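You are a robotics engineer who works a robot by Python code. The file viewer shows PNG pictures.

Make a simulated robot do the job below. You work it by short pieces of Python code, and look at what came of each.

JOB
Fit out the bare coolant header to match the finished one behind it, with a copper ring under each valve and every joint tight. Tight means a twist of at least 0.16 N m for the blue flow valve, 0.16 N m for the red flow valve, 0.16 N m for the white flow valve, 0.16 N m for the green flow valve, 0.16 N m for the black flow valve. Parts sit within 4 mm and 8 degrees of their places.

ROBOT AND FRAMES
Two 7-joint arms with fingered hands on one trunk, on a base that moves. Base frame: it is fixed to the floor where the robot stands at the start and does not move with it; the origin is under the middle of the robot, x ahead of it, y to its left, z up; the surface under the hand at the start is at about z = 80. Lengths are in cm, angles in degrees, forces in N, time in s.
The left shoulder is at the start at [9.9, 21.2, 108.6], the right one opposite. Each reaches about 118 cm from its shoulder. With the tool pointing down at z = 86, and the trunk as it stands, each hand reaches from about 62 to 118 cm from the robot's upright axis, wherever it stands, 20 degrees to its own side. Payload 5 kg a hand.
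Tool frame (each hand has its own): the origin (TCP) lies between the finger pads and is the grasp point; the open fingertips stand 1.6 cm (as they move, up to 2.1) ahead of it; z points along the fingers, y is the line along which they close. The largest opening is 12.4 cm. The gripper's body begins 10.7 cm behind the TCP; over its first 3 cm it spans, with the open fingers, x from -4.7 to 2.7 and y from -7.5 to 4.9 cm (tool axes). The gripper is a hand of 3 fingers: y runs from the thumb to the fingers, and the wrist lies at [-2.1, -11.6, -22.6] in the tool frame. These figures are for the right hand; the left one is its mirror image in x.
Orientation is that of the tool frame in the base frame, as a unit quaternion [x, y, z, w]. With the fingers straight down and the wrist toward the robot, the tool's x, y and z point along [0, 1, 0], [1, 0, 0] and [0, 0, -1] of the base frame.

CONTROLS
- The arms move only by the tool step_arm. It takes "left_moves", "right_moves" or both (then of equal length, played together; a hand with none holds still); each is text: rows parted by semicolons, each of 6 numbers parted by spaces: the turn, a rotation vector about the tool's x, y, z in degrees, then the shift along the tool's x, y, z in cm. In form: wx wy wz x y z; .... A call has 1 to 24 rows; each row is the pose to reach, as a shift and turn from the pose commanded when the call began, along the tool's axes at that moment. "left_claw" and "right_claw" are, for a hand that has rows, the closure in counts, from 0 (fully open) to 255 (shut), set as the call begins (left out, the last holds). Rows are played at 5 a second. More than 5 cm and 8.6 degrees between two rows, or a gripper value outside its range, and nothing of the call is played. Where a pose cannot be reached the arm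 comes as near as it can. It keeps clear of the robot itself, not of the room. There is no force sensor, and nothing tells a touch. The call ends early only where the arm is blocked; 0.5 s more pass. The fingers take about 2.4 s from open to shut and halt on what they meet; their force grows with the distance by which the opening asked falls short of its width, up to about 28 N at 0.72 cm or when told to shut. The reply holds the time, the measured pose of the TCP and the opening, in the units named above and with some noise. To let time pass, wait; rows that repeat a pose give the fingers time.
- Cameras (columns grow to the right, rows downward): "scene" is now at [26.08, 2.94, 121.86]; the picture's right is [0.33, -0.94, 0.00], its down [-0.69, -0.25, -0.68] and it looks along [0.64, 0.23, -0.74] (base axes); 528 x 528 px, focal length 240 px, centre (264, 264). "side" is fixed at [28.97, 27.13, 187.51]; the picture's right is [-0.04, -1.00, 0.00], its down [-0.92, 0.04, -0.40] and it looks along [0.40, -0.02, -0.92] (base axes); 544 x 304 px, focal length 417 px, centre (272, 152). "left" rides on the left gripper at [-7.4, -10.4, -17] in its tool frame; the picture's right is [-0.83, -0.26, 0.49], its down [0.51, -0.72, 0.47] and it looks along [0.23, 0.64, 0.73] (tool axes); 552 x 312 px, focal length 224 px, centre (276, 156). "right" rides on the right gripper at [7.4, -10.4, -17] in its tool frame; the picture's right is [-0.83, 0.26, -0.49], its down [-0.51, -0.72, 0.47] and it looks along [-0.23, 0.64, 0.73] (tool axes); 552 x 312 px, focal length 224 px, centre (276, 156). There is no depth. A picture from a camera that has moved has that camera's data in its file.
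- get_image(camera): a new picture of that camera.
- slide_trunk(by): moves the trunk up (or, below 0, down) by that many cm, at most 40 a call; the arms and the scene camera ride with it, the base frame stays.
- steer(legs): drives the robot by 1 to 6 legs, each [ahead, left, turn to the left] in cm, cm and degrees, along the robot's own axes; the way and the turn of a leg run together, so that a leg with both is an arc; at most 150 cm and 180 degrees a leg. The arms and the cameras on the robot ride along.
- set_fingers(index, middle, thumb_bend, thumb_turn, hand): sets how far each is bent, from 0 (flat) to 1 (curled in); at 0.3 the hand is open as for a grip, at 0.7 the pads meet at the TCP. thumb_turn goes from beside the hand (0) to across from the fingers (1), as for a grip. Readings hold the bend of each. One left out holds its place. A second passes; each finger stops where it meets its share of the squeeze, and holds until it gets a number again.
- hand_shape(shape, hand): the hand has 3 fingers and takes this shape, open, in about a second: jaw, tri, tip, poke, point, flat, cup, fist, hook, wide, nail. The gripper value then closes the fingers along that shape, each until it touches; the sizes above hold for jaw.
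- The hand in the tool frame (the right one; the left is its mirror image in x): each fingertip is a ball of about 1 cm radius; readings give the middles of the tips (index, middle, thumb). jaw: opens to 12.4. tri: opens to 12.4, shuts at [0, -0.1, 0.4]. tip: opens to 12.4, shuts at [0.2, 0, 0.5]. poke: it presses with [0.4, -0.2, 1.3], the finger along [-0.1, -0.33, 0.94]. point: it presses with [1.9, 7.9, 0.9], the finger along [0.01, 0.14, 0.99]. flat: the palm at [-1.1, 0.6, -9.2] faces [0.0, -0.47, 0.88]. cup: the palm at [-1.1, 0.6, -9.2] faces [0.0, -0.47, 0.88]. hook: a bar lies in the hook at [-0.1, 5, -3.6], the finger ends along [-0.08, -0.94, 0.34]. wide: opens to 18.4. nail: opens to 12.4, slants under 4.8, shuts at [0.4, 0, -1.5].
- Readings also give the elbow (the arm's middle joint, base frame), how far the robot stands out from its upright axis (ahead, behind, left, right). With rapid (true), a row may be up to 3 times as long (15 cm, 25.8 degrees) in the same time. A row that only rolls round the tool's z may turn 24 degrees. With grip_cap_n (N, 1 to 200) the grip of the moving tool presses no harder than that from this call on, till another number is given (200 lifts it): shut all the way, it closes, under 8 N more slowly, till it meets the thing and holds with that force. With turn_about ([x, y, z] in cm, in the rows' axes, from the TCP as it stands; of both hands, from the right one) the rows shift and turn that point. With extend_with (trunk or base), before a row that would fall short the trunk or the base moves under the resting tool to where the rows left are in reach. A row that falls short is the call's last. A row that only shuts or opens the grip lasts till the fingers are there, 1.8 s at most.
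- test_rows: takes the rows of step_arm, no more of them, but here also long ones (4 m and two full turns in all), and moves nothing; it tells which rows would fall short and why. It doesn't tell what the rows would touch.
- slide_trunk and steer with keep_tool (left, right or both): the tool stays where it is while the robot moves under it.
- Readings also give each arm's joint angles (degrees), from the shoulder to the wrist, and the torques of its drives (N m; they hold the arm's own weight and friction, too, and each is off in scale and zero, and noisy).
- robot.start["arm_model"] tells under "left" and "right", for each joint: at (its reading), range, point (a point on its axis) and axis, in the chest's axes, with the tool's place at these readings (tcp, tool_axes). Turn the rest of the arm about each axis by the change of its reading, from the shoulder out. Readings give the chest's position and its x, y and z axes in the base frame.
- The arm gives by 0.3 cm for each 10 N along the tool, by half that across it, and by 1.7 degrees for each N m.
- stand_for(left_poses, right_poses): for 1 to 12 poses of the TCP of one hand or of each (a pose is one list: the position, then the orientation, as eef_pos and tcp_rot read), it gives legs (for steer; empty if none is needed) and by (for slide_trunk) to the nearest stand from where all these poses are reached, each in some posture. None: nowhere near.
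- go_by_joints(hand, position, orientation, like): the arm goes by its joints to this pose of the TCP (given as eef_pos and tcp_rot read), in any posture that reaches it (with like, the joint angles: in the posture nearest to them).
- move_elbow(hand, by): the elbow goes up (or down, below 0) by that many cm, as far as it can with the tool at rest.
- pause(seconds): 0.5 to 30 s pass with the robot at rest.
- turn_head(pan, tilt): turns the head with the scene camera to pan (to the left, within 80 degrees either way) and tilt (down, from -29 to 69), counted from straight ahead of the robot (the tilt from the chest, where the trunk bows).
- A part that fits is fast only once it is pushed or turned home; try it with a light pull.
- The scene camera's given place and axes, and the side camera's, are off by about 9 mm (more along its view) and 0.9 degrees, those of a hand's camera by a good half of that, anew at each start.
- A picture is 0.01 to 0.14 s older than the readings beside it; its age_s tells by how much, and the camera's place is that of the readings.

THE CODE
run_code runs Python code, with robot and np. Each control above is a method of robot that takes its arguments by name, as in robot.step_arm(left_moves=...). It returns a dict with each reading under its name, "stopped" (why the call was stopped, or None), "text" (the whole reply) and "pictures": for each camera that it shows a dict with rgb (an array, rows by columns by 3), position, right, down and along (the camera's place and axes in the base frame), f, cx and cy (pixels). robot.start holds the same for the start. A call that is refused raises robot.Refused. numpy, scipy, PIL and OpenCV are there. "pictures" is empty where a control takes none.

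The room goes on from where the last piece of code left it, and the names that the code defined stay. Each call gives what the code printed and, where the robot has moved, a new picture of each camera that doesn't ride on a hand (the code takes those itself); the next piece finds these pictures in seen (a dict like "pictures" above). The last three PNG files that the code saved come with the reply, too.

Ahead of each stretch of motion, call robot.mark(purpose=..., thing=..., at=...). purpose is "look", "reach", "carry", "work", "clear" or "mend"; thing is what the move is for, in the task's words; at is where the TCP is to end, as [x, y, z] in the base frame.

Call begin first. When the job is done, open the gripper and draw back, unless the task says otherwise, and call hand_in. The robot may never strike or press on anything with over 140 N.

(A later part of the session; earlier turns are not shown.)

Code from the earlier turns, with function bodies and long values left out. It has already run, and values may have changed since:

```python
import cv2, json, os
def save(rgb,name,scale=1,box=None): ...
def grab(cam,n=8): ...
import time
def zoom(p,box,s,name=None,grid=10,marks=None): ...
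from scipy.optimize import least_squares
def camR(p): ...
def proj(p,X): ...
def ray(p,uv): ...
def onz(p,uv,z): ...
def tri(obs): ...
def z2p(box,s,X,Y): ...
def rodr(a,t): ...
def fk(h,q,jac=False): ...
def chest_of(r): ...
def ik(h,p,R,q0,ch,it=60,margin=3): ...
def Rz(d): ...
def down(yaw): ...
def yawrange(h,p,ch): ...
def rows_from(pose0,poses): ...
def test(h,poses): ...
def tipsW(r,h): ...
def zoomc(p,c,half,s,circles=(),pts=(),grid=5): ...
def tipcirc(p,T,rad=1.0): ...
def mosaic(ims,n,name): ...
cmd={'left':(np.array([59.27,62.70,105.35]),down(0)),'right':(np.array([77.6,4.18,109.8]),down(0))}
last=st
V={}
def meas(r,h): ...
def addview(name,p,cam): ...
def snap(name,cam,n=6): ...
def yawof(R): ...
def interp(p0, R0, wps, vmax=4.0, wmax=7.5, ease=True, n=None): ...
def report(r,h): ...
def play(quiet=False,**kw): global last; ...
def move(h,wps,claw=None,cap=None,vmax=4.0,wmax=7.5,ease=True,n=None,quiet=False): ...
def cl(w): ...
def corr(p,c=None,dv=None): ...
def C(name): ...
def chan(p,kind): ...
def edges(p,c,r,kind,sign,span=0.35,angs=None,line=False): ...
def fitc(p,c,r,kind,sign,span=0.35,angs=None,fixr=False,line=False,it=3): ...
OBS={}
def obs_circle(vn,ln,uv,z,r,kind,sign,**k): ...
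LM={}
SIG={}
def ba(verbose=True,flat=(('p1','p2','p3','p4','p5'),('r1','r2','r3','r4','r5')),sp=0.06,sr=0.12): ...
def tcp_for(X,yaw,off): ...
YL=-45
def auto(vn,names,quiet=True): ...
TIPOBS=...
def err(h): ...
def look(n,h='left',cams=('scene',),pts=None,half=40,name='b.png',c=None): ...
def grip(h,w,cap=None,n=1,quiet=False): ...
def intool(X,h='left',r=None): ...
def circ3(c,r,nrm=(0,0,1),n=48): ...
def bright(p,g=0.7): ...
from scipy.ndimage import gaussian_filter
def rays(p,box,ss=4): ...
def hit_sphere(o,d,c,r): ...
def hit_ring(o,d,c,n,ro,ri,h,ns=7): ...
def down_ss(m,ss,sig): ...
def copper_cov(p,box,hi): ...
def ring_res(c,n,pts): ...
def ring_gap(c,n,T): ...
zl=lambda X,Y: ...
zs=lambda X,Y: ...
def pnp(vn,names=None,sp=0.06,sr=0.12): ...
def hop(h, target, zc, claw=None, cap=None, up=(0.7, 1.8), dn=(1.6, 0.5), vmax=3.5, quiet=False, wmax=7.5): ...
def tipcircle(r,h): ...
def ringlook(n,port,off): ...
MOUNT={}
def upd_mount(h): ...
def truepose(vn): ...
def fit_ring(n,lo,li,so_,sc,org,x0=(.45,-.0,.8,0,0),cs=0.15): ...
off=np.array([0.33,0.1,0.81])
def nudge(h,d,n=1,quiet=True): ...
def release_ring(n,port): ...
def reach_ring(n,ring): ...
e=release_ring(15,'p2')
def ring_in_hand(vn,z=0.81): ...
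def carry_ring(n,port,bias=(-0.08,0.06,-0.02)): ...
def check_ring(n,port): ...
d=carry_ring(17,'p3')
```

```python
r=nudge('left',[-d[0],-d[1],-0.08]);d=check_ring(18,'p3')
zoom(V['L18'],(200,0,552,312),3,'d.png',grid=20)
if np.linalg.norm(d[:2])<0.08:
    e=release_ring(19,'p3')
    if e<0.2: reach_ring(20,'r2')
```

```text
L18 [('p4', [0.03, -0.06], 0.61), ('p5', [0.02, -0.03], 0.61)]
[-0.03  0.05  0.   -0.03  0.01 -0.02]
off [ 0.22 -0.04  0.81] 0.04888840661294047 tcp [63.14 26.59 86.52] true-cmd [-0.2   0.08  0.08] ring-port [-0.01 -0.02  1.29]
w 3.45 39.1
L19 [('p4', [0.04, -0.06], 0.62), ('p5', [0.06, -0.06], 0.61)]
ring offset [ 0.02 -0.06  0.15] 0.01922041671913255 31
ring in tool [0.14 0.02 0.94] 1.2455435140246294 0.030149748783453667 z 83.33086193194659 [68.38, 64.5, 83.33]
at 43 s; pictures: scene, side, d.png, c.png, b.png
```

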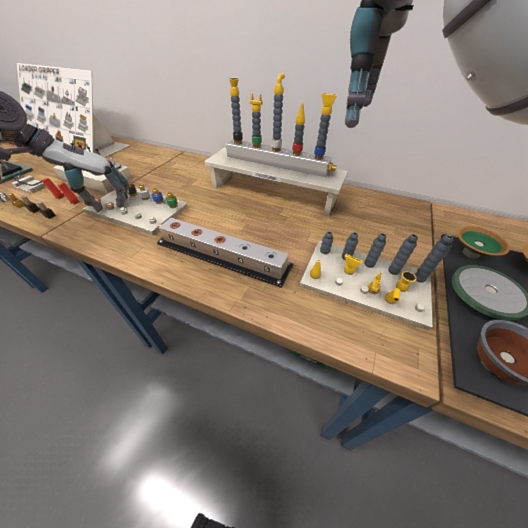

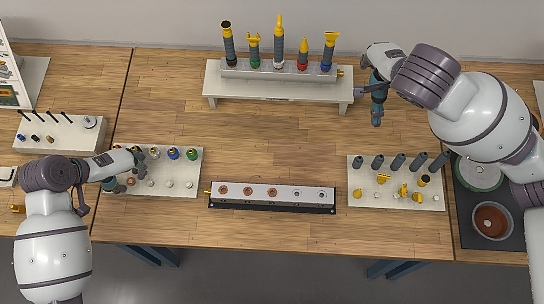

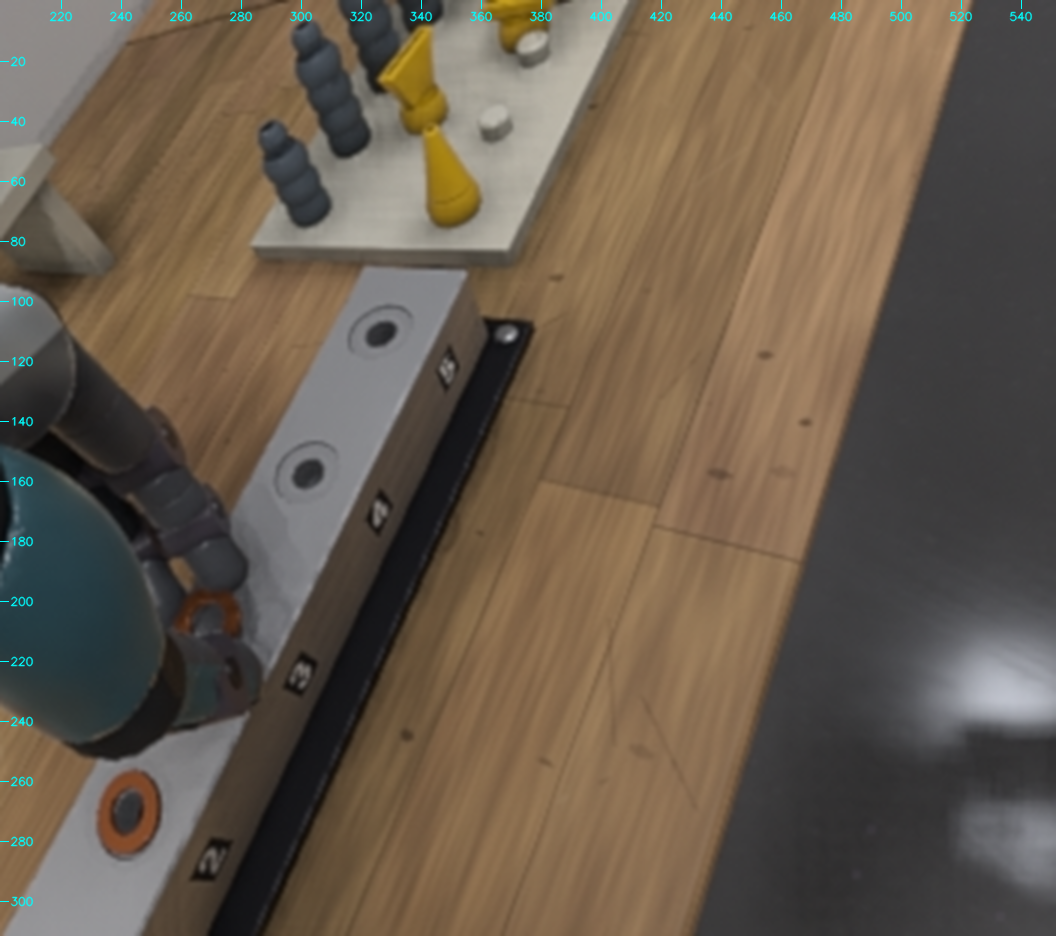

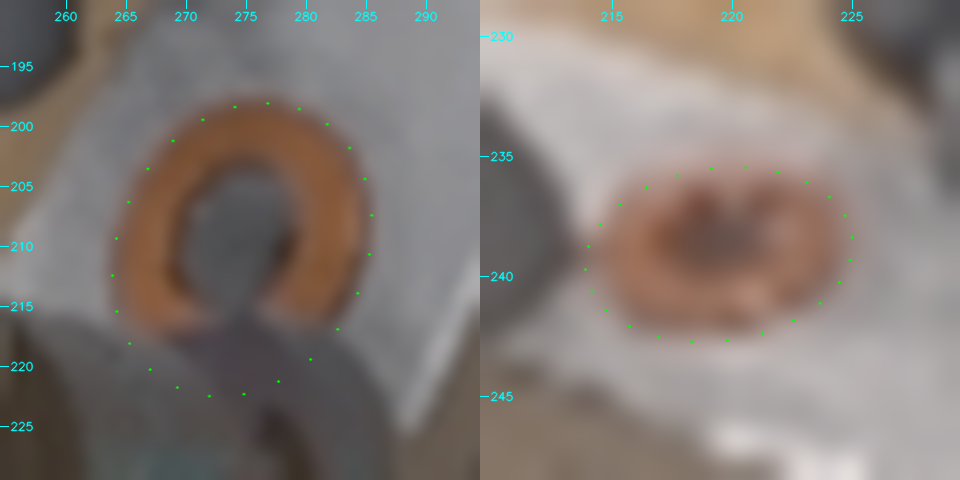

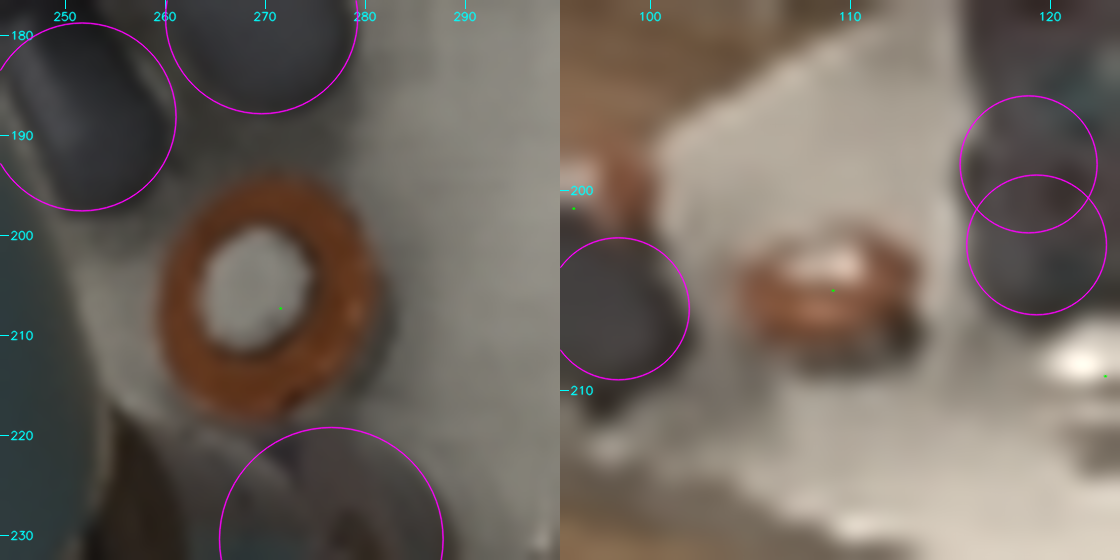

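```python
def blob(p,uv,rad,sign=1):
    I=chan(p,'gray')*sign;u=np.array(uv,float)
    for it in range(4):
        x0,y0=int(round(u[0])),int(round(u[1]));k=int(np.ceil(rad))+1;Y,X=np.mgrid[y0-k:y0+k+1,x0-k:x0+k+1];w=I[y0-k:y0+k+1,x0-k:x0+k+1];m=np.hypot(X-u[0],Y-u[1])<=rad
        lo=np.percentile(w[m],15);hi=np.percentile(w[m],80);ww=np.clip((w-lo)/(hi-lo)*2-0.4,0,1)*m;u=np.array([(X*ww).sum(),(Y*ww).sum()])/ww.sum()
    return u
for i in (1,2,3): LM['q%d'%i]=LM['p%d'%i]+[0.02,-0.03,0.15]
def auto(vn,names,quiet=False):
    p=C(vn);H,W=p['rgb'].shape[:2];got=[]
    for l in names:
        if l not in LM: continue
        u=proj(p,LM[l])
        if not(8<u[0]<W-8 and 7<u[1]<H-7): continue
        if l[0]=='s':
            d=np.linalg.norm(LM[l]-p['position']);OBS[(vn,l)]=blob(p,u,0.68*p['f']/d);got.append((l,np.round(OBS[(vn,l)]-u,2).tolist()));continue
        f=fitc(p,LM[l],0.61,'gray',1,span=0.4) if l[0]=='p' else fitc(p,LM[l],1.2,'copper',-1)
        if f is None or f['n']<40 or f['res']>0.06 or abs(f['r']-(0.61 if l[0]=='p' else 1.2))>0.09: continue
        OBS[(vn,l)]=f['uv'];got.append((l,np.round(f['c']-LM[l],2)[:2].tolist(),round(float(f['r']),2)))
    if not quiet: print(vn,got)
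LM['sfr']=tri([(C('L18'),(368.3,110.5)),(C('S0'),(278.5,281)),(C('D0'),(332,211))])[0]
for vn in ['L5','L7','L10','L13','L14','L15','L17','L18','L19','S0','D0']: auto(vn,['sfr'])
for vn in ['L8','L11','L10','L13','L14','L15']: auto(vn,['q1'])
for vn in ['L15','L17','L18','L19']: auto(vn,['q2'])
for vn in ['S19','D0'][:0]: auto(vn,['q1','q2','q3'])
# tips in the hand camera: tie them to the mount, not to the noisy reading
def tipfix(vn,k):
    h=V[vn]['cam'];R=camR(V[vn])@MOUNT[h][1].T;return V[vn]['position']-R@MOUNT[h][0]+R@np.array(V[vn]['r'][h+'_fingertips'][k])
TIPOBS[0]=('L2',tipfix('L2',0))+TIPOBS[0][2:];TIPOBS[1]=('L2',tipfix('L2',1))+TIPOBS[1][2:]
t0=time.time();ba(sp=0.08);print(time.time()-t0)
def check_ring(n,port):
    vn='L%d'%n;snap(vn,'left');snap('S%d'%n,'scene');k=int(port[1]);auto(vn,[q for q in('p2','p3','p4','p5') if q>port]+['sfr']+(['q%d'%(k-1)] if ('L%d'%n,'x') and sum(o[1]=='q%d'%(k-1) for o in OBS)>=2 else []));print(pnp(vn,sp=0.08))
    off,res=ring_in_hand(vn);pm,Rm=truepose(vn);c=pm+Rm@off;ims=[]
    for v,half,s in [(vn,20,14),('S%d'%n,10,28)]:
        p=C(v);ims.append(zoomc(bright(p),proj(p,c),half,s,[],np.r_[proj(p,circ3(c,1.16,n=24)),proj(p,circ3(c,.64,n=12))]))
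    mosaic(ims,2,'a.png');print('off',off,res,'tcp',pm,'true-cmd',pm-cmd['left'][0],'ring-port',c-LM[port]);return c-LM[port]
d=carry_ring(21,'p4',bias=(-0.33,0.05,0.03))
```

```text
L5 [('sfr', [-0.4, -0.31])]
L7 [('sfr', [-0.13, -0.27])]
L10 [('sfr', [-0.27, -0.15])]
L13 [('sfr', [-0.37, -0.33])]
L14 [('sfr', [-0.34, -0.26])]
L15 [('sfr', [-0.29, 0.0])]
L17 [('sfr', [-0.19, 0.22])]
L18 [('sfr', [-0.27, 0.11])]
L19 [('sfr', [-0.29, 0.08])]
S0 [('sfr', [-0.09, 0.42])]
D0 [('sfr', [0.13, -0.12])]
L8 [('q1', [0.06, 0.03], 1.19)]
L11 [('q1', [0.06, 0.03], 1.19)]
L10 [('q1', [0.09, 0.07], 1.19)]
L13 [('q1', [0.12, 0.09], 1.19)]
L14 [('q1', [0.07, 0.08], 1.18)]
L15 [('q1', [0.07, 0.07], 1.18)]
L15 [('q2', [0.02, -0.04], 1.19)]
L17 [('q2', [0.05, 0.03], 1.19)]
L18 [('q2', [0.08, 0.0], 1.19)]
L19 [('q2', [0.05, 0.03], 1.18)]
cost 50.4 dof 167
scene [ 0.06 -0.09  1.47  0.6  -0.01  0.08] +- [0.26 0.37 0.27 0.4  0.28 0.17]
side [-0.17 -0.33 -0.47  0.51 -0.52 -0.39] +- [0.43 0.52 0.26 0.27 0.22 0.13]
left [ 0.28 -0.18 -0.62  0.2   0.12 -0.35] +- [0.08 0.09 0.12 0.14 0.15 0.11]
right [0. 0. 0. 0. 0. 0.] +- [0.33 0.33 0.5  0.33 0.33 0.33]
p1 [64.35 39.52 84.44] +- [0.08 0.05 0.1 ]
p2 [63.8  33.14 84.44] +- [0.09 0.06 0.1 ]
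p3 [63.26 26.76 84.43] +- [0.09 0.06 0.1 ]
p4 [62.71 20.38 84.43] +- [0.1  0.07 0.1 ]
p5 [62.16 14.   84.43] +- [0.11 0.08 0.1 ]
q1 [64.41 39.56 84.64] +- [0.09 0.06 0.11]
q2 [63.74 33.09 84.76] +- [0.14 0.06 0.17]
r1 [68.82 69.9  82.42] +- [0.12 0.1  0.13]
r2 [68.37 64.73 82.42] +- [0.12 0.09 0.13]
r3 [67.93 59.53 82.42] +- [0.11 0.08 0.13]
r4 [67.49 54.33 82.42] +- [0.1  0.06 0.13]
r5 [67.04 49.13 82.43] +- [0.1  0.06 0.13]
sfr [58.81 11.06 80.88] +- [0.11 0.1  0.12]
big: {('S0', 'r1'): [-0.05, -0.58], ('S0', 'r2'): [0.04, -0.62], ('S0', 'r4'): [0.14, -0.55], ('L2', 'tip', (np.float64(268.0), np.float64(175.0))): [-0.6, 0.0]}
5.709030628204346
grip (array([ 0.4 , -0.06]), np.float64(2.0101898904832294))
t 48.6 left pos [62.45 20.16 86.47] yaw -45.1 err [-0.3  0.   0. ] [ 0.    0.   -0.08] w 1.24 bend [0.66, 0.67, 0.64, 1.0] stop None
    tips [[-0.78, 1.52, 0.67], [1.48, 1.51, 0.53], [-0.02, -2.1, 0.41]] q [73.6, 53.4, -24.4, 128.3, 71.6, -84.7, 7.6] tau [39.96, 13.7, 6.81, 3.05, 0.47, 1.83, -0.11]
(array([ 0.34, -0.13]), np.float64(1.9991050956759515))
L21 [('p5', [0.09, -0.11], 0.62), ('sfr', [-0.51, -0.64])]
[-0.06  0.08 -0.05 -0.    0.02 -0.  ]
off [ 0.32 -0.1   0.81] 0.04554974308598747 tcp [62.53 20.19 86.46] true-cmd [-0.22  0.04 -0.01] ring-port [-0.02  0.11  1.22]
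at 49 s; pictures: scene, side, a.png
```

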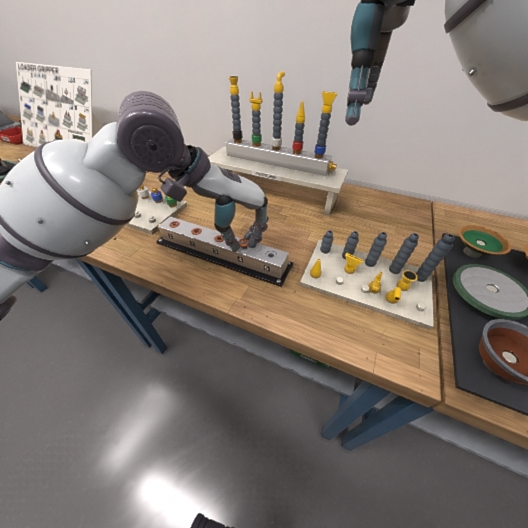

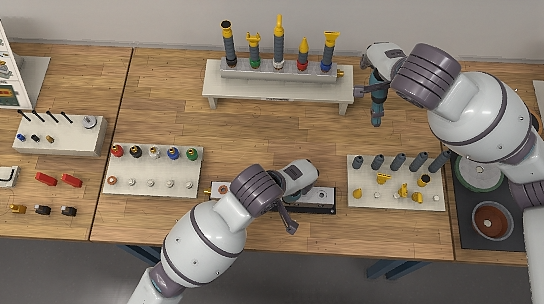

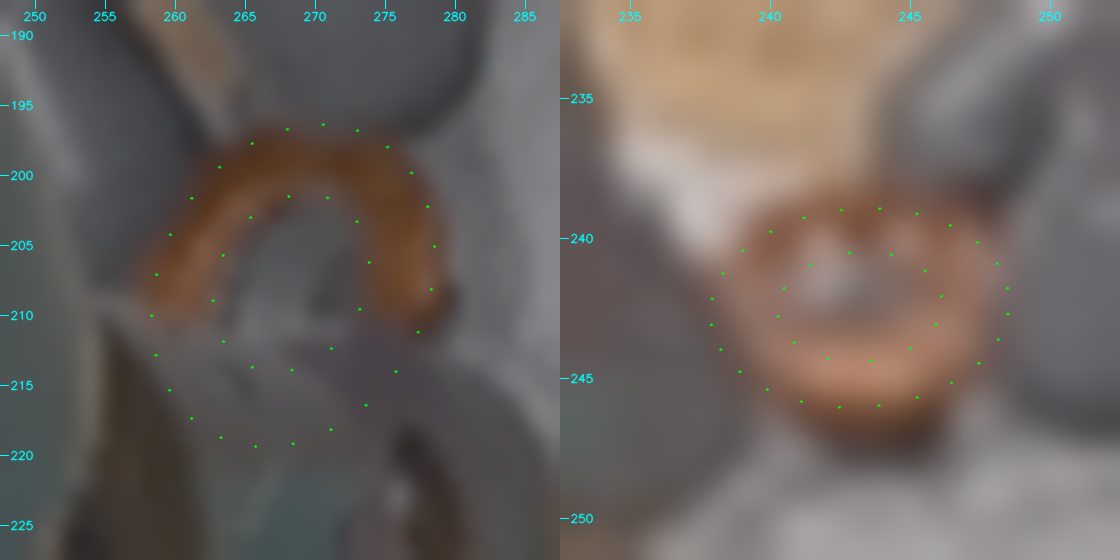

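```python
def release_ring(n,port):
    robot.mark(purpose='clear',thing='copper ring',at=list(cmd['left'][0]))
    r=grip('left',3.5,n=2,quiet=True);print('w',r['left_grip_width'],r['t'])
    vn='L%d'%n;snap(vn,'left');snap('S%d'%n,'scene');auto(vn,[q for q in('p2','p3','p4','p5') if q>port]+['sfr']);pnp(vn,sp=0.08)
    p=C(vn);f=fitc(p,LM[port]+[0,0,.2],1.21,'copper',-1,angs=np.arange(-140,90,7.5),fixr=True,span=0.45);print('ring offset',f['c']-LM[port],f['res'],f['n'])
    ims=[zoomc(bright(C(v)),proj(C(v),LM[port]),half,s,[],proj(C(v),circ3(LM[port]+[0,0,.1],1.27,n=24))) for v,half,s in[(vn,20,12),('S%d'%n,10,24)]]
    mosaic(ims,2,'c.png');return np.linalg.norm((f['c']-LM[port])[:2])
def reach_ring(n,ring):
    g=tcp_for(LM[ring],YL,[0.3,-0.05,0.82])
    robot.mark(purpose='reach',thing='copper ring',at=list(g[0]))
    r=hop('left',(g[0]-[-0.08,0.06,0.05],g[1]),88.3,up=(0.7,),dn=(2.8,1.2,0.3),vmax=4,quiet=True)
    look(n,half=28);vn='L%d'%n
    p=C(vn);f=fitc(p,LM[ring],1.2,'copper',-1);pt,Rt=truepose(vn);print('ring in tool',Rt.T@(f['c']-pt),f['r'],f['res'],'z',pt[2],last['left_eef_pos'])
r=nudge('left',[0.02,-0.09,-0.03])
e=release_ring(22,'p4')
if e<0.2: reach_ring(23,'r1')
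```

```text
w 3.59 51.2
L22 [('p5', [0.14, -0.13], 0.62), ('sfr', [-0.77, -0.94])]
ring offset [0.   0.01 0.2 ] 0.016670493866559166 31
ring in tool [ 0.27 -0.07  0.77] 1.2266826634635746 0.03679360395629605 z 83.19751004244843 [68.79, 69.46, 83.21]
at 55 s; pictures: scene, side, c.png, b.png
```

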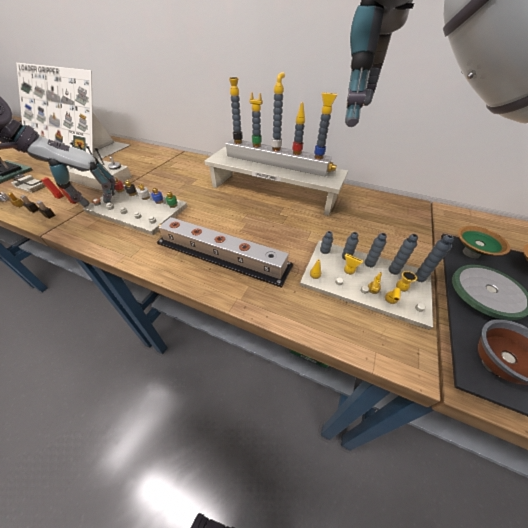

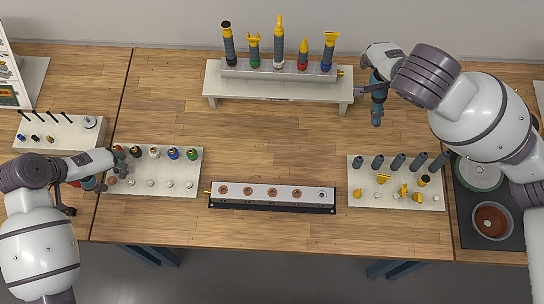

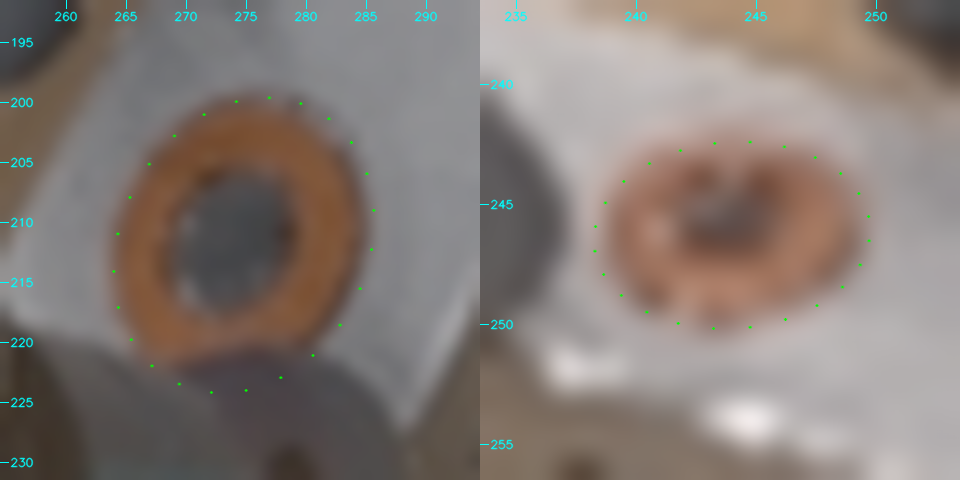

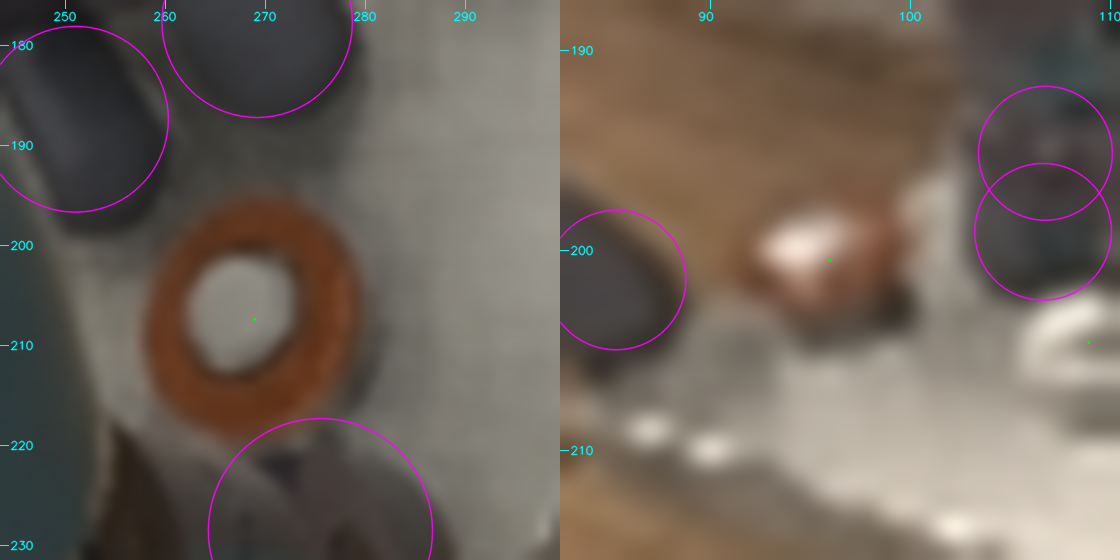

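```python
LM['q4']=LM['p4']+[0,0.01,0.2]
def carry_ring(n,port,bias):
    r=play(left=[cmd['left']]*6,left_claw=255,grip_cap_n=6,quiet=True);tc=tipcircle(r,'left');print('grip',tc)
    if not 1.75<tc[1]<2.2: print('not gripped');return None
    off=np.array([0.33,-0.05,0.8]);g=tcp_for(LM[port],YL,off);tg=np.r_[g[0][:2],86.45]-bias
    robot.mark(purpose='carry',thing='copper ring',at=list(np.r_[g[0][:2],86.4]))
    r=hop('left',(tg,g[1]),88.3,up=(0.6,1.5,2.9),dn=(0.9,0.25),vmax=4.0);print(tipcircle(r,'left'))
    return check_ring(n,port)
def check_ring(n,port):
    vn='L%d'%n;snap(vn,'left');snap('S%d'%n,'scene');auto(vn,['sfr','q4']);print(pnp(vn,sp=0.08))
    off,res=ring_in_hand(vn);pm,Rm=truepose(vn);c=pm+Rm@off;ims=[]
    for v,half,s in [(vn,20,14),('S%d'%n,10,28)]:
        p=C(v);ims.append(zoomc(bright(p),proj(p,c),half,s,[],np.r_[proj(p,circ3(c,1.16,n=24)),proj(p,circ3(c,.64,n=12))]))
    mosaic(ims,2,'a.png');print('off',off,res,'tcp',pm,'true-cmd',pm-cmd['left'][0],'ring-port',c-LM[port]);return c-LM[port]
d=carry_ring(24,'p5',np.array([-0.23,0.04,0.0]))
zoom(V['L24'],(150,0,502,312),3.5,'d.png',grid=20,marks=[proj(C('L24'),LM[l]) for l in('sfr','q4','p5')]);
```

```text
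grip (array([ 0.35, -0.15]), np.float64(1.9986443699633198))
t 61.2 left pos [62.12 13.6  86.52] yaw -45.1 err [-0.07 -0.09  0.07] [-0.15  0.06 -0.08] w 1.3 bend [0.67, 0.67, 0.64, 1.0] stop None
    tips [[-0.75, 1.56, 0.6], [1.59, 1.42, 0.53], [0.02, -2.12, 0.38]] q [78.2, 46.7, -30.6, 130.0, 65.9, -87.9, 14.4] tau [44.84, 9.21, 7.2, 2.96, 0.05, 1.97, 0.05]
(array([ 0.32, -0.14]), np.float64(2.0068578808414417))
L24 [('sfr', [-0.43, -0.52]), ('q4', [0.09, -0.03], 1.19)]
[-0.05  0.03 -0.03 -0.    0.    0.01]
off [ 0.29 -0.04  0.81] 0.030774858995326837 tcp [62.12 13.67 86.47] true-cmd [-0.07 -0.02  0.02] ring-port [ 0.14 -0.09  1.22]
at 61 s; pictures: scene, side, a.png, d.png
```

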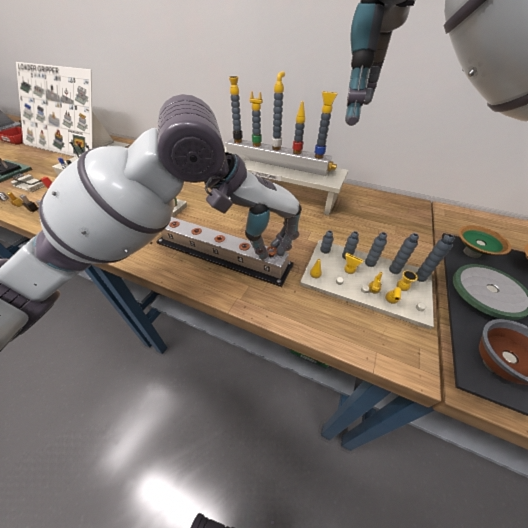

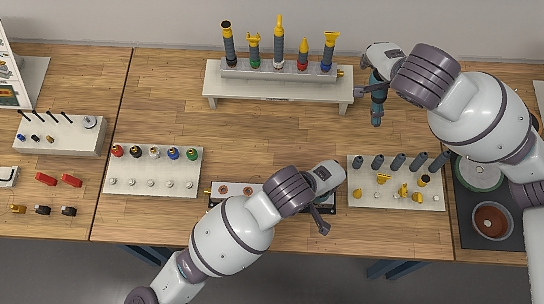

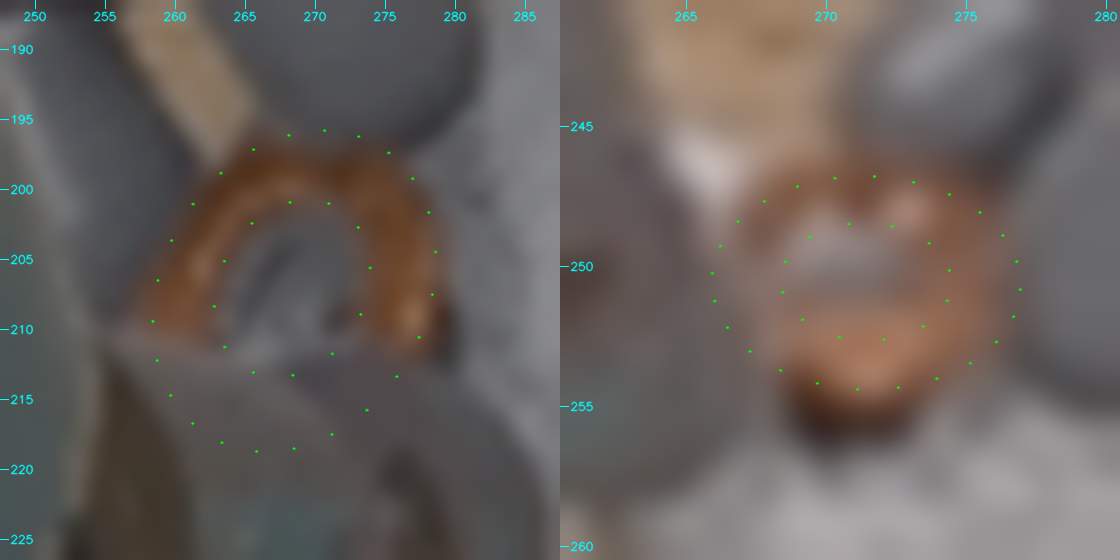

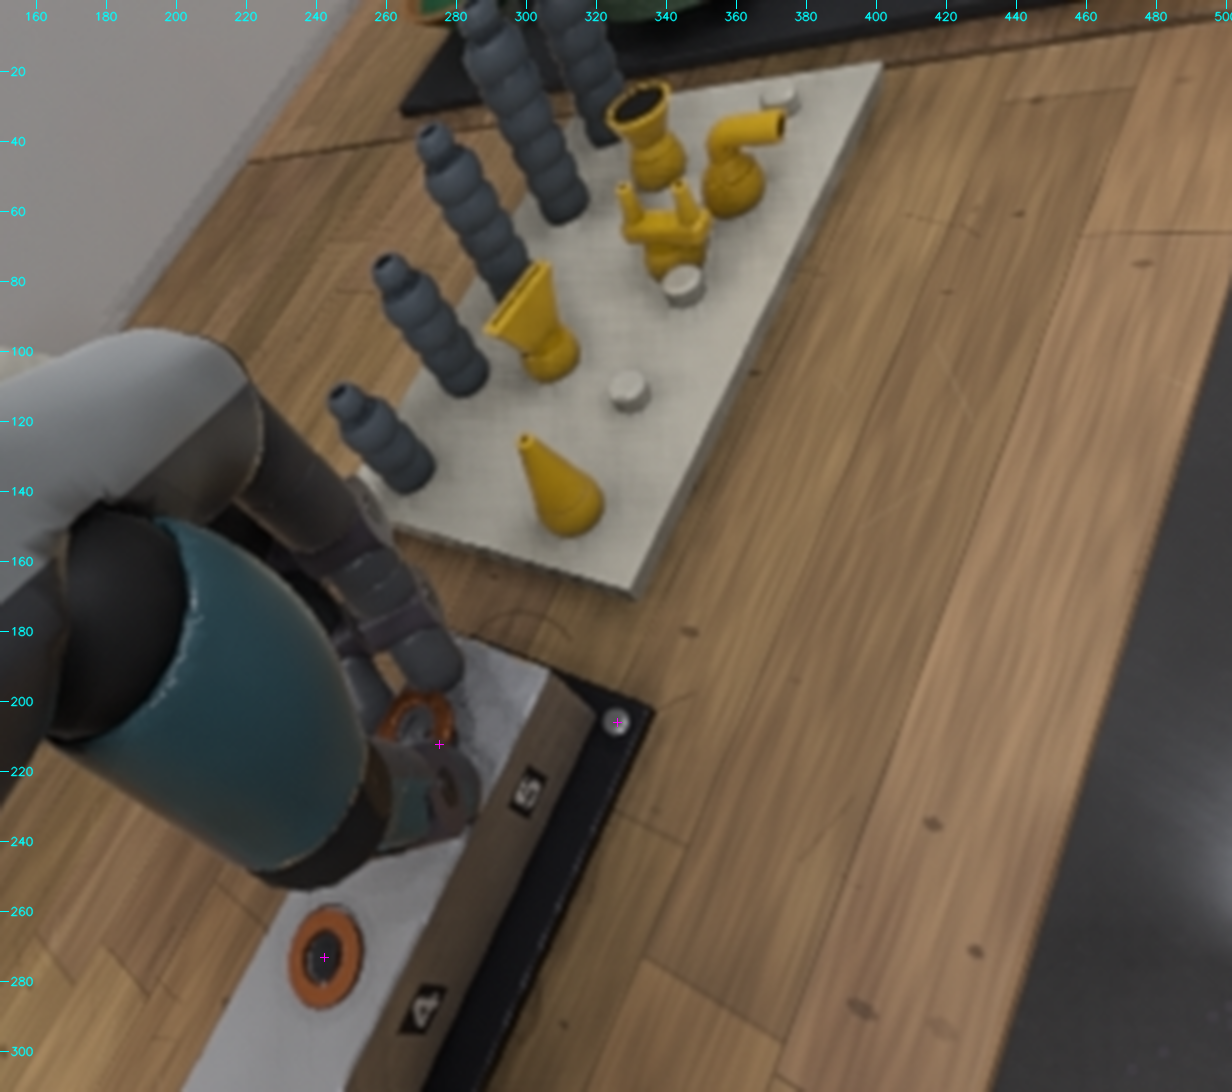

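```python
r=nudge('left',[-0.14,0.1,-0.03]);d=check_ring(25,'p5')
if np.linalg.norm(d[:2])<0.09: e=release_ring(26,'p5')
for vn in ['L3','L8','L16','L20','L23']:
    print(vn,[np.round(proj(C(vn),[76.2+0.45*i,48.4+5.2*i,84])).tolist() for i in range(5)])
mosaic([zoom(V[v],(0,0,552,312),1.25,grid=0) for v in ['L3','L16','L20','L23']],2,'d.png')
```

```text
L25 [('sfr', [0.81, -0.35]), ('q4', [-0.07, -0.09], 1.18)]
[ 0.04  0.07  0.04  0.   -0.01  0.02]
off [ 0.3  -0.06  0.81] 0.038688022171644354 tcp [62.04 13.71 86.44] true-cmd [-0.01 -0.08  0.02] ring-port [ 0.05 -0.03  1.2 ]
w 3.21 63.6
L26 [('sfr', [0.78, -0.21])]
ring offset [-0.05 -0.06  0.2 ] 0.011331062417627491 31
L3 [[206.0, 177.0], [181.0, 216.0], [154.0, 260.0], [123.0, 309.0], [90.0, 363.0]]
L8 [[229.0, 138.0], [207.0, 174.0], [182.0, 214.0], [154.0, 257.0], [124.0, 306.0]]
L16 [[252.0, 105.0], [231.0, 138.0], [209.0, 174.0], [184.0, 214.0], [157.0, 258.0]]
L20 [[271.0, 75.0], [252.0, 106.0], [231.0, 139.0], [209.0, 175.0], [184.0, 215.0]]
L23 [[287.0, 47.0], [269.0, 75.0], [250.0, 106.0], [229.0, 139.0], [207.0, 175.0]]
at 64 s; pictures: scene, side, a.png, c.png, d.png
```

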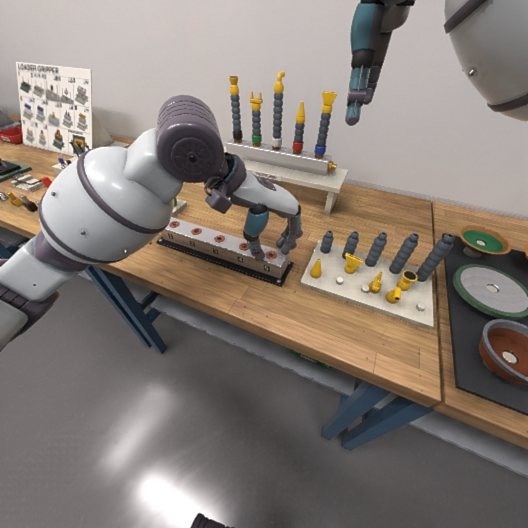

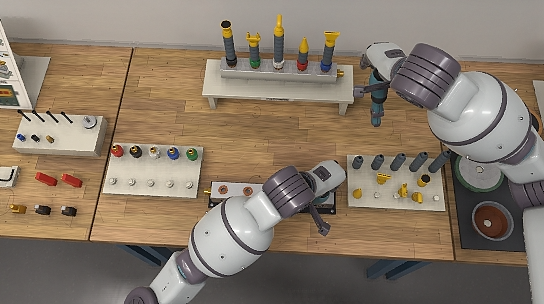

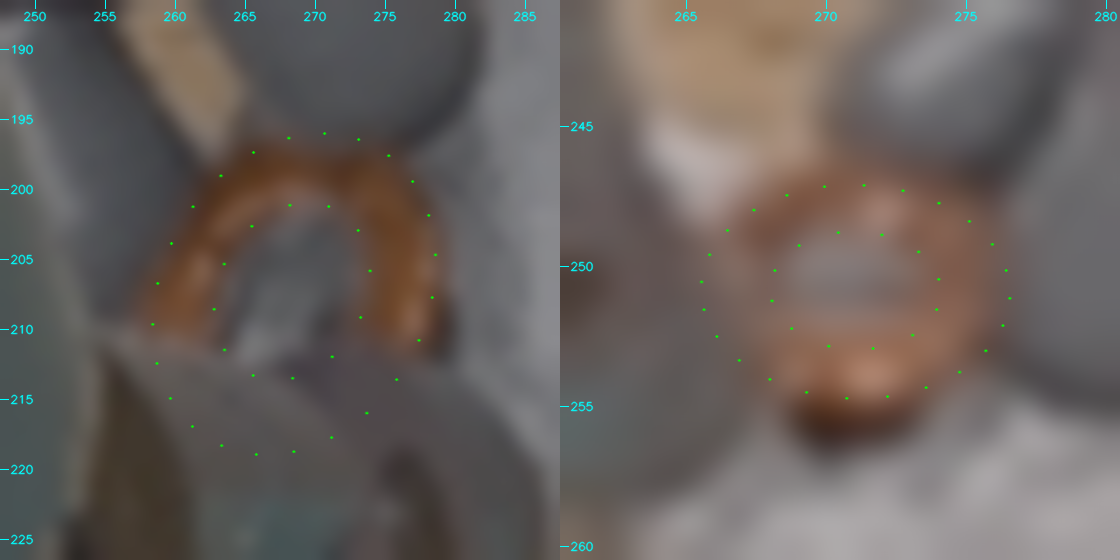

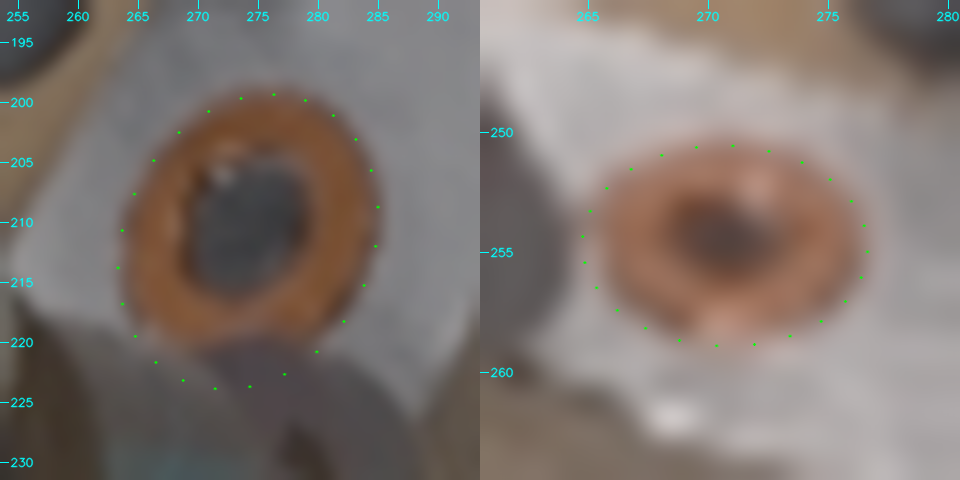

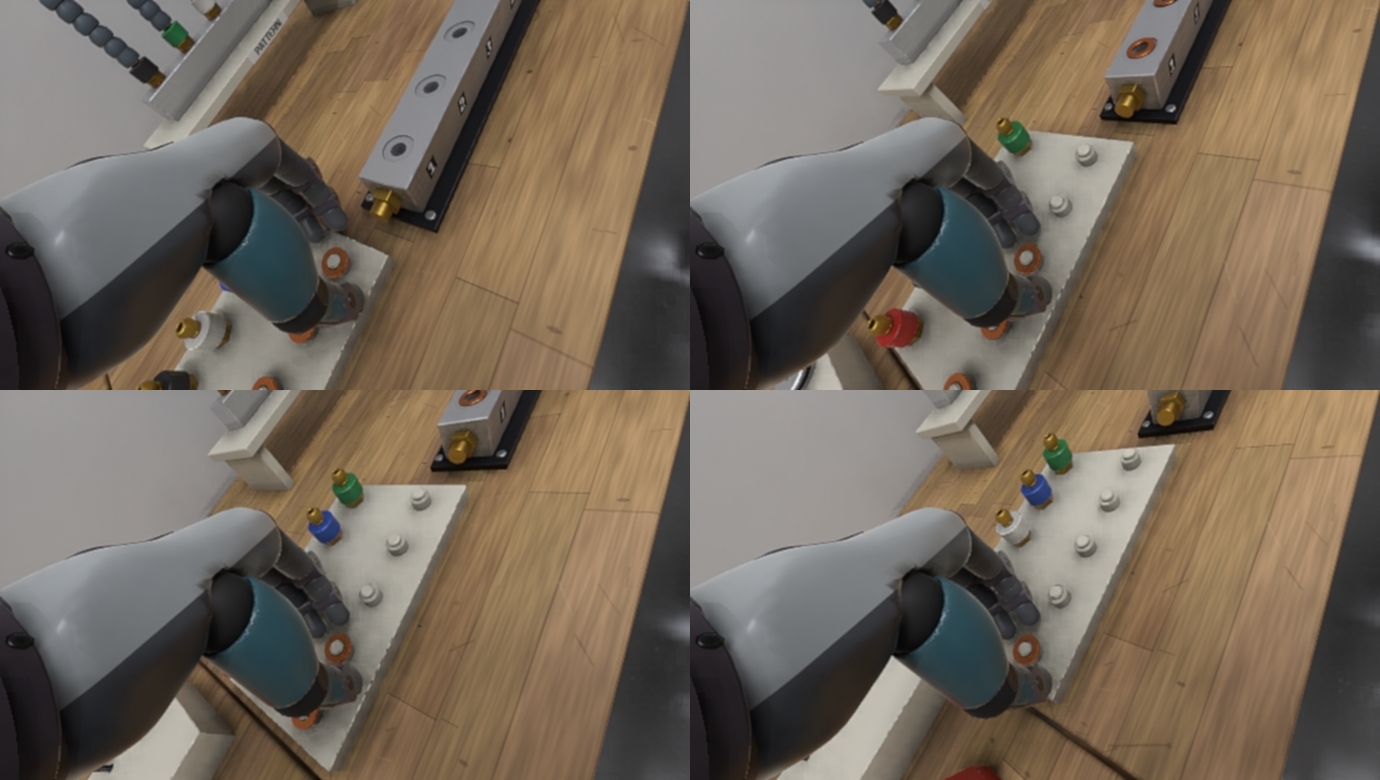

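```python
for vn,l in [('L16','r3'),('L20','r2'),('L23','r1')]: auto(vn,[l,'q1']);print(pnp(vn,sp=0.08))
names=['green','blue','white','black','red'];VP={n:np.array([76.3+0.45*i,48.4+5.2*i,85.0]) for i,n in enumerate(names)}
def darkspot(p,X,rad=0.55):
    u=proj(p,X);d=(X-p['position'])@camR(p)[:,2];k=rad*p['f']/d;I=chan(p,lambda R,G,B:R+G);I=gaussian_filter(I,0.5)
    Y,Xg=np.mgrid[:I.shape[0],:I.shape[1]];m=np.hypot(Xg-u[0],Y-u[1])<k;j=np.argmin(np.where(m,I,1e9));y0,x0=np.unravel_index(j,I.shape)
    k2=max(1.6,0.33*p['f']/d);u=np.array([x0,y0],float)
    for it in range(3):
        m=np.hypot(Xg-u[0],Y-u[1])<k2;w=np.clip(np.percentile(I[m],70)-I,0,None)*m;u=np.array([(w*Xg).sum(),(w*Y).sum()])/w.sum()
    return u
vis={'green':['L0','L1','L16','L20','L23','D0'],'blue':['L0','L20','L23','D0'],'white':['L0','L2','L3','L23','D0'],'black':['L0','L8','D0'],'red':['L0','L16','D0']}
ims=[]
for n in names:
    for vn in vis[n]:
        p=C(vn);d=np.linalg.norm(VP[n]-p['position']);half=int(2.8*p['f']/d)+2
        im=zoomc(bright(p),proj(p,VP[n]-[0,0,1.5]),half,8,[],[proj(p,VP[n])],grid=10);im=cv2.resize(im,(270,270));cv2.putText(im,vn,(200,260),0,0.6,(255,255,255));ims.append(im)
mosaic(ims,6,'a.png')
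```

```text
L16 [('r3', [0.22, 0.01], 1.25), ('q1', [0.19, 0.01], 1.2)]
[-0.17 -0.02 -0.04 -0.04  0.01 -0.03]
L20 [('r2', [0.22, -0.08], 1.25)]
[-0.12  0.06 -0.1   0.    0.    0.  ]
L23 [('r1', [0.09, -0.02], 1.23)]
[-0.05  0.01 -0.04 -0.    0.    0.  ]
at 64 s; pictures: a.png
```

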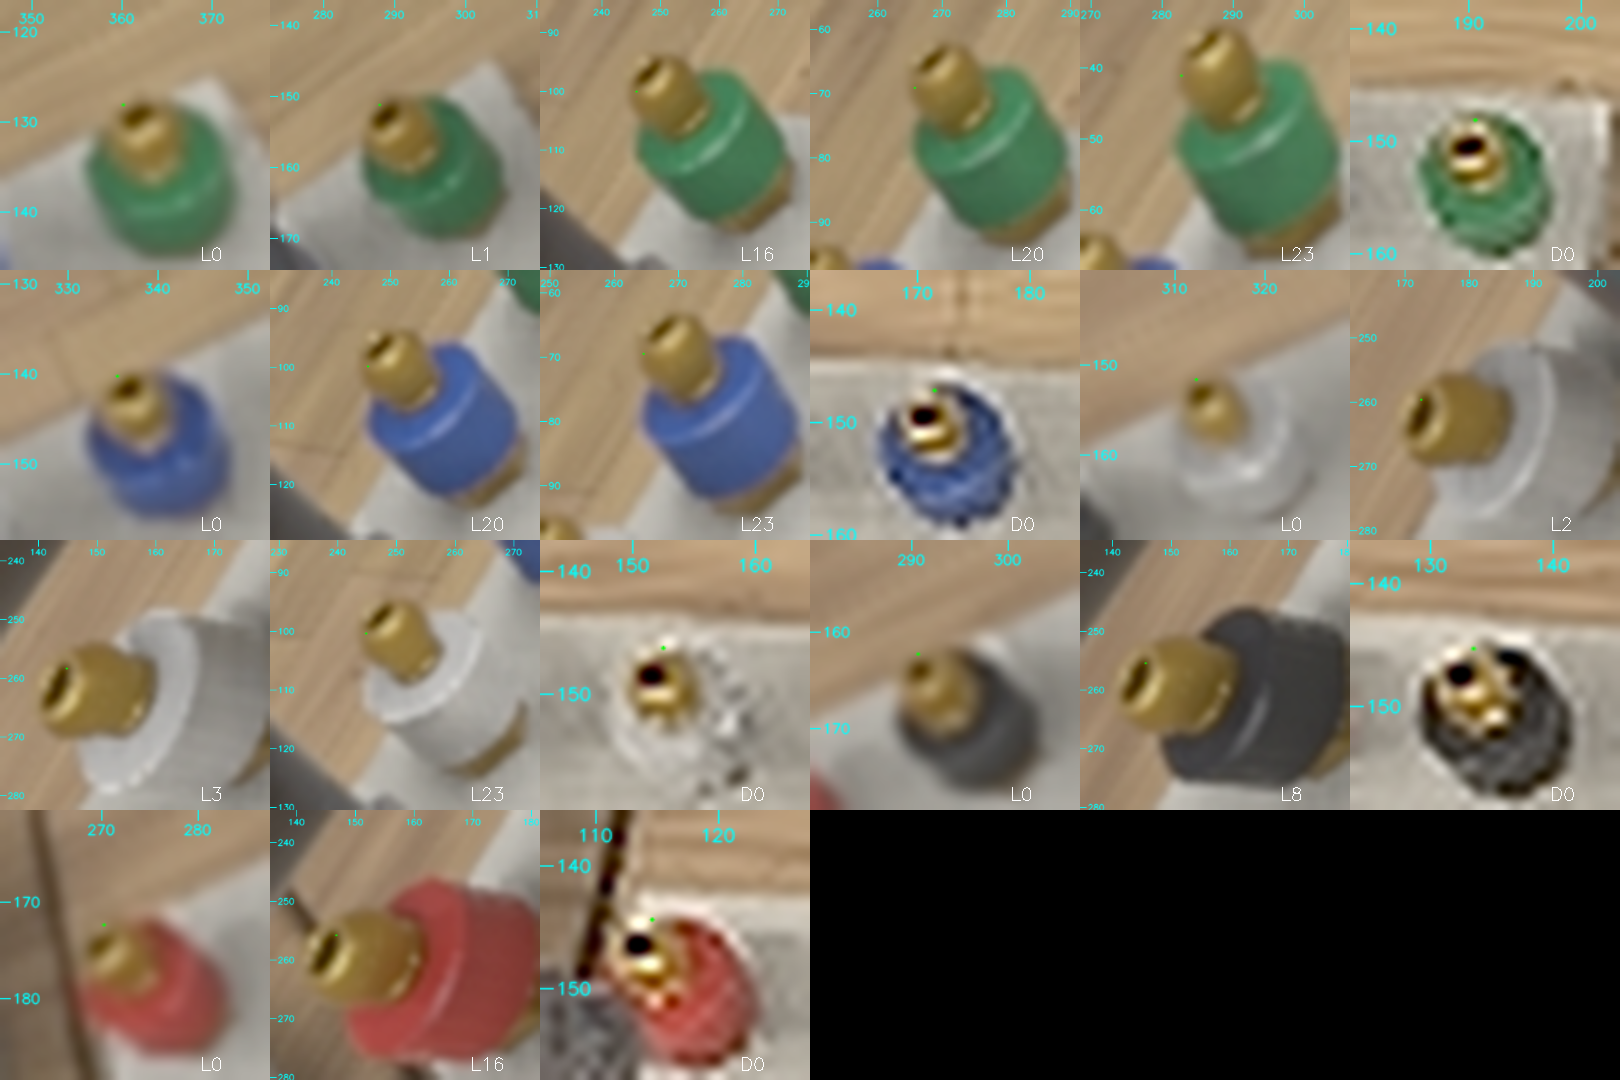

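```python
for i,n in enumerate(names):
    X=np.array([75.75+0.45*i,48.35+5.2*i,85.25])
    for it in range(2):
        ob=[(C(vn),darkspot(C(vn),X,0.45)) for vn in vis[n]];X,e=tri([o for o,vn in zip(ob,vis[n])])
    for vn,o in zip(vis[n],ob): OBS[(vn,'v'+n)]=o[1];SIG[(vn,'v'+n)]=0.4
    LM['v'+n]=X;print(n,X,np.round(e,1).tolist())
def silh(p,base,prof,axis=(0,0,1)):
    # outline points of a solid of revolution
    axis=np.array(axis,float);axis/=np.linalg.norm(axis);return np.vstack([proj(p,circ3(np.array(base)+axis*z,r,axis,n=36)) for z,r in prof])
ba(False,flat=(('p1','p2','p3','p4','p5'),('r1','r2','r3','r4','r5'),tuple('v'+n for n in names)),sp=0.08)
for n in names: print(n,LM['v'+n])
prof=[(-1.4,1.4),(-3.1,1.4),(-3.8,1.1),(-0.55,0.7)]
ims=[]
for n,vn in [('red','L16'),('blue','L20'),('green','L23'),('white','L3'),('green','S0'),('green','L1')]:
    p=C(vn);X=LM['v'+n];d=np.linalg.norm(X-p['position']);half=int(3.2*p['f']/d)+2
    im=zoomc(bright(p),proj(p,X-[0,0,2]),half,int(520/(2*half))+1,[],silh(p,X,prof),grid=10);ims.append(cv2.resize(im,(500,500),interpolation=cv2.INTER_AREA))
mosaic(ims,3,'a.png')
```

```text
green [75.36 48.4  85.63] [[0.2, 0.1], [-0.2, 0.3], [0.4, -0.2], [0.5, -0.3], [-0.8, 0.3], [-0.0, -0.2]]
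blue [75.87 53.62 85.58] [[-0.3, 0.2], [0.3, 0.0], [0.1, -0.2], [0.1, -0.1]]
white [76.32 58.81 85.55] [[0.1, 0.1], [-0.3, 0.4], [0.2, -0.1], [-0.0, -0.1], [0.1, -0.1]]
black [76.77 63.99 85.57] [[0.0, 0.1], [0.1, -0.2], [-0.1, -0.0]]
red [77.19 69.21 85.62] [[0.1, -0.0], [-0.1, 0.1], [-0.1, -0.0]]
green [75.42 48.36 85.62]
blue [75.92 53.59 85.61]
white [76.33 58.8  85.61]
black [76.79 63.98 85.62]
red [77.27 69.2  85.62]
at 64 s; pictures: a.png
```

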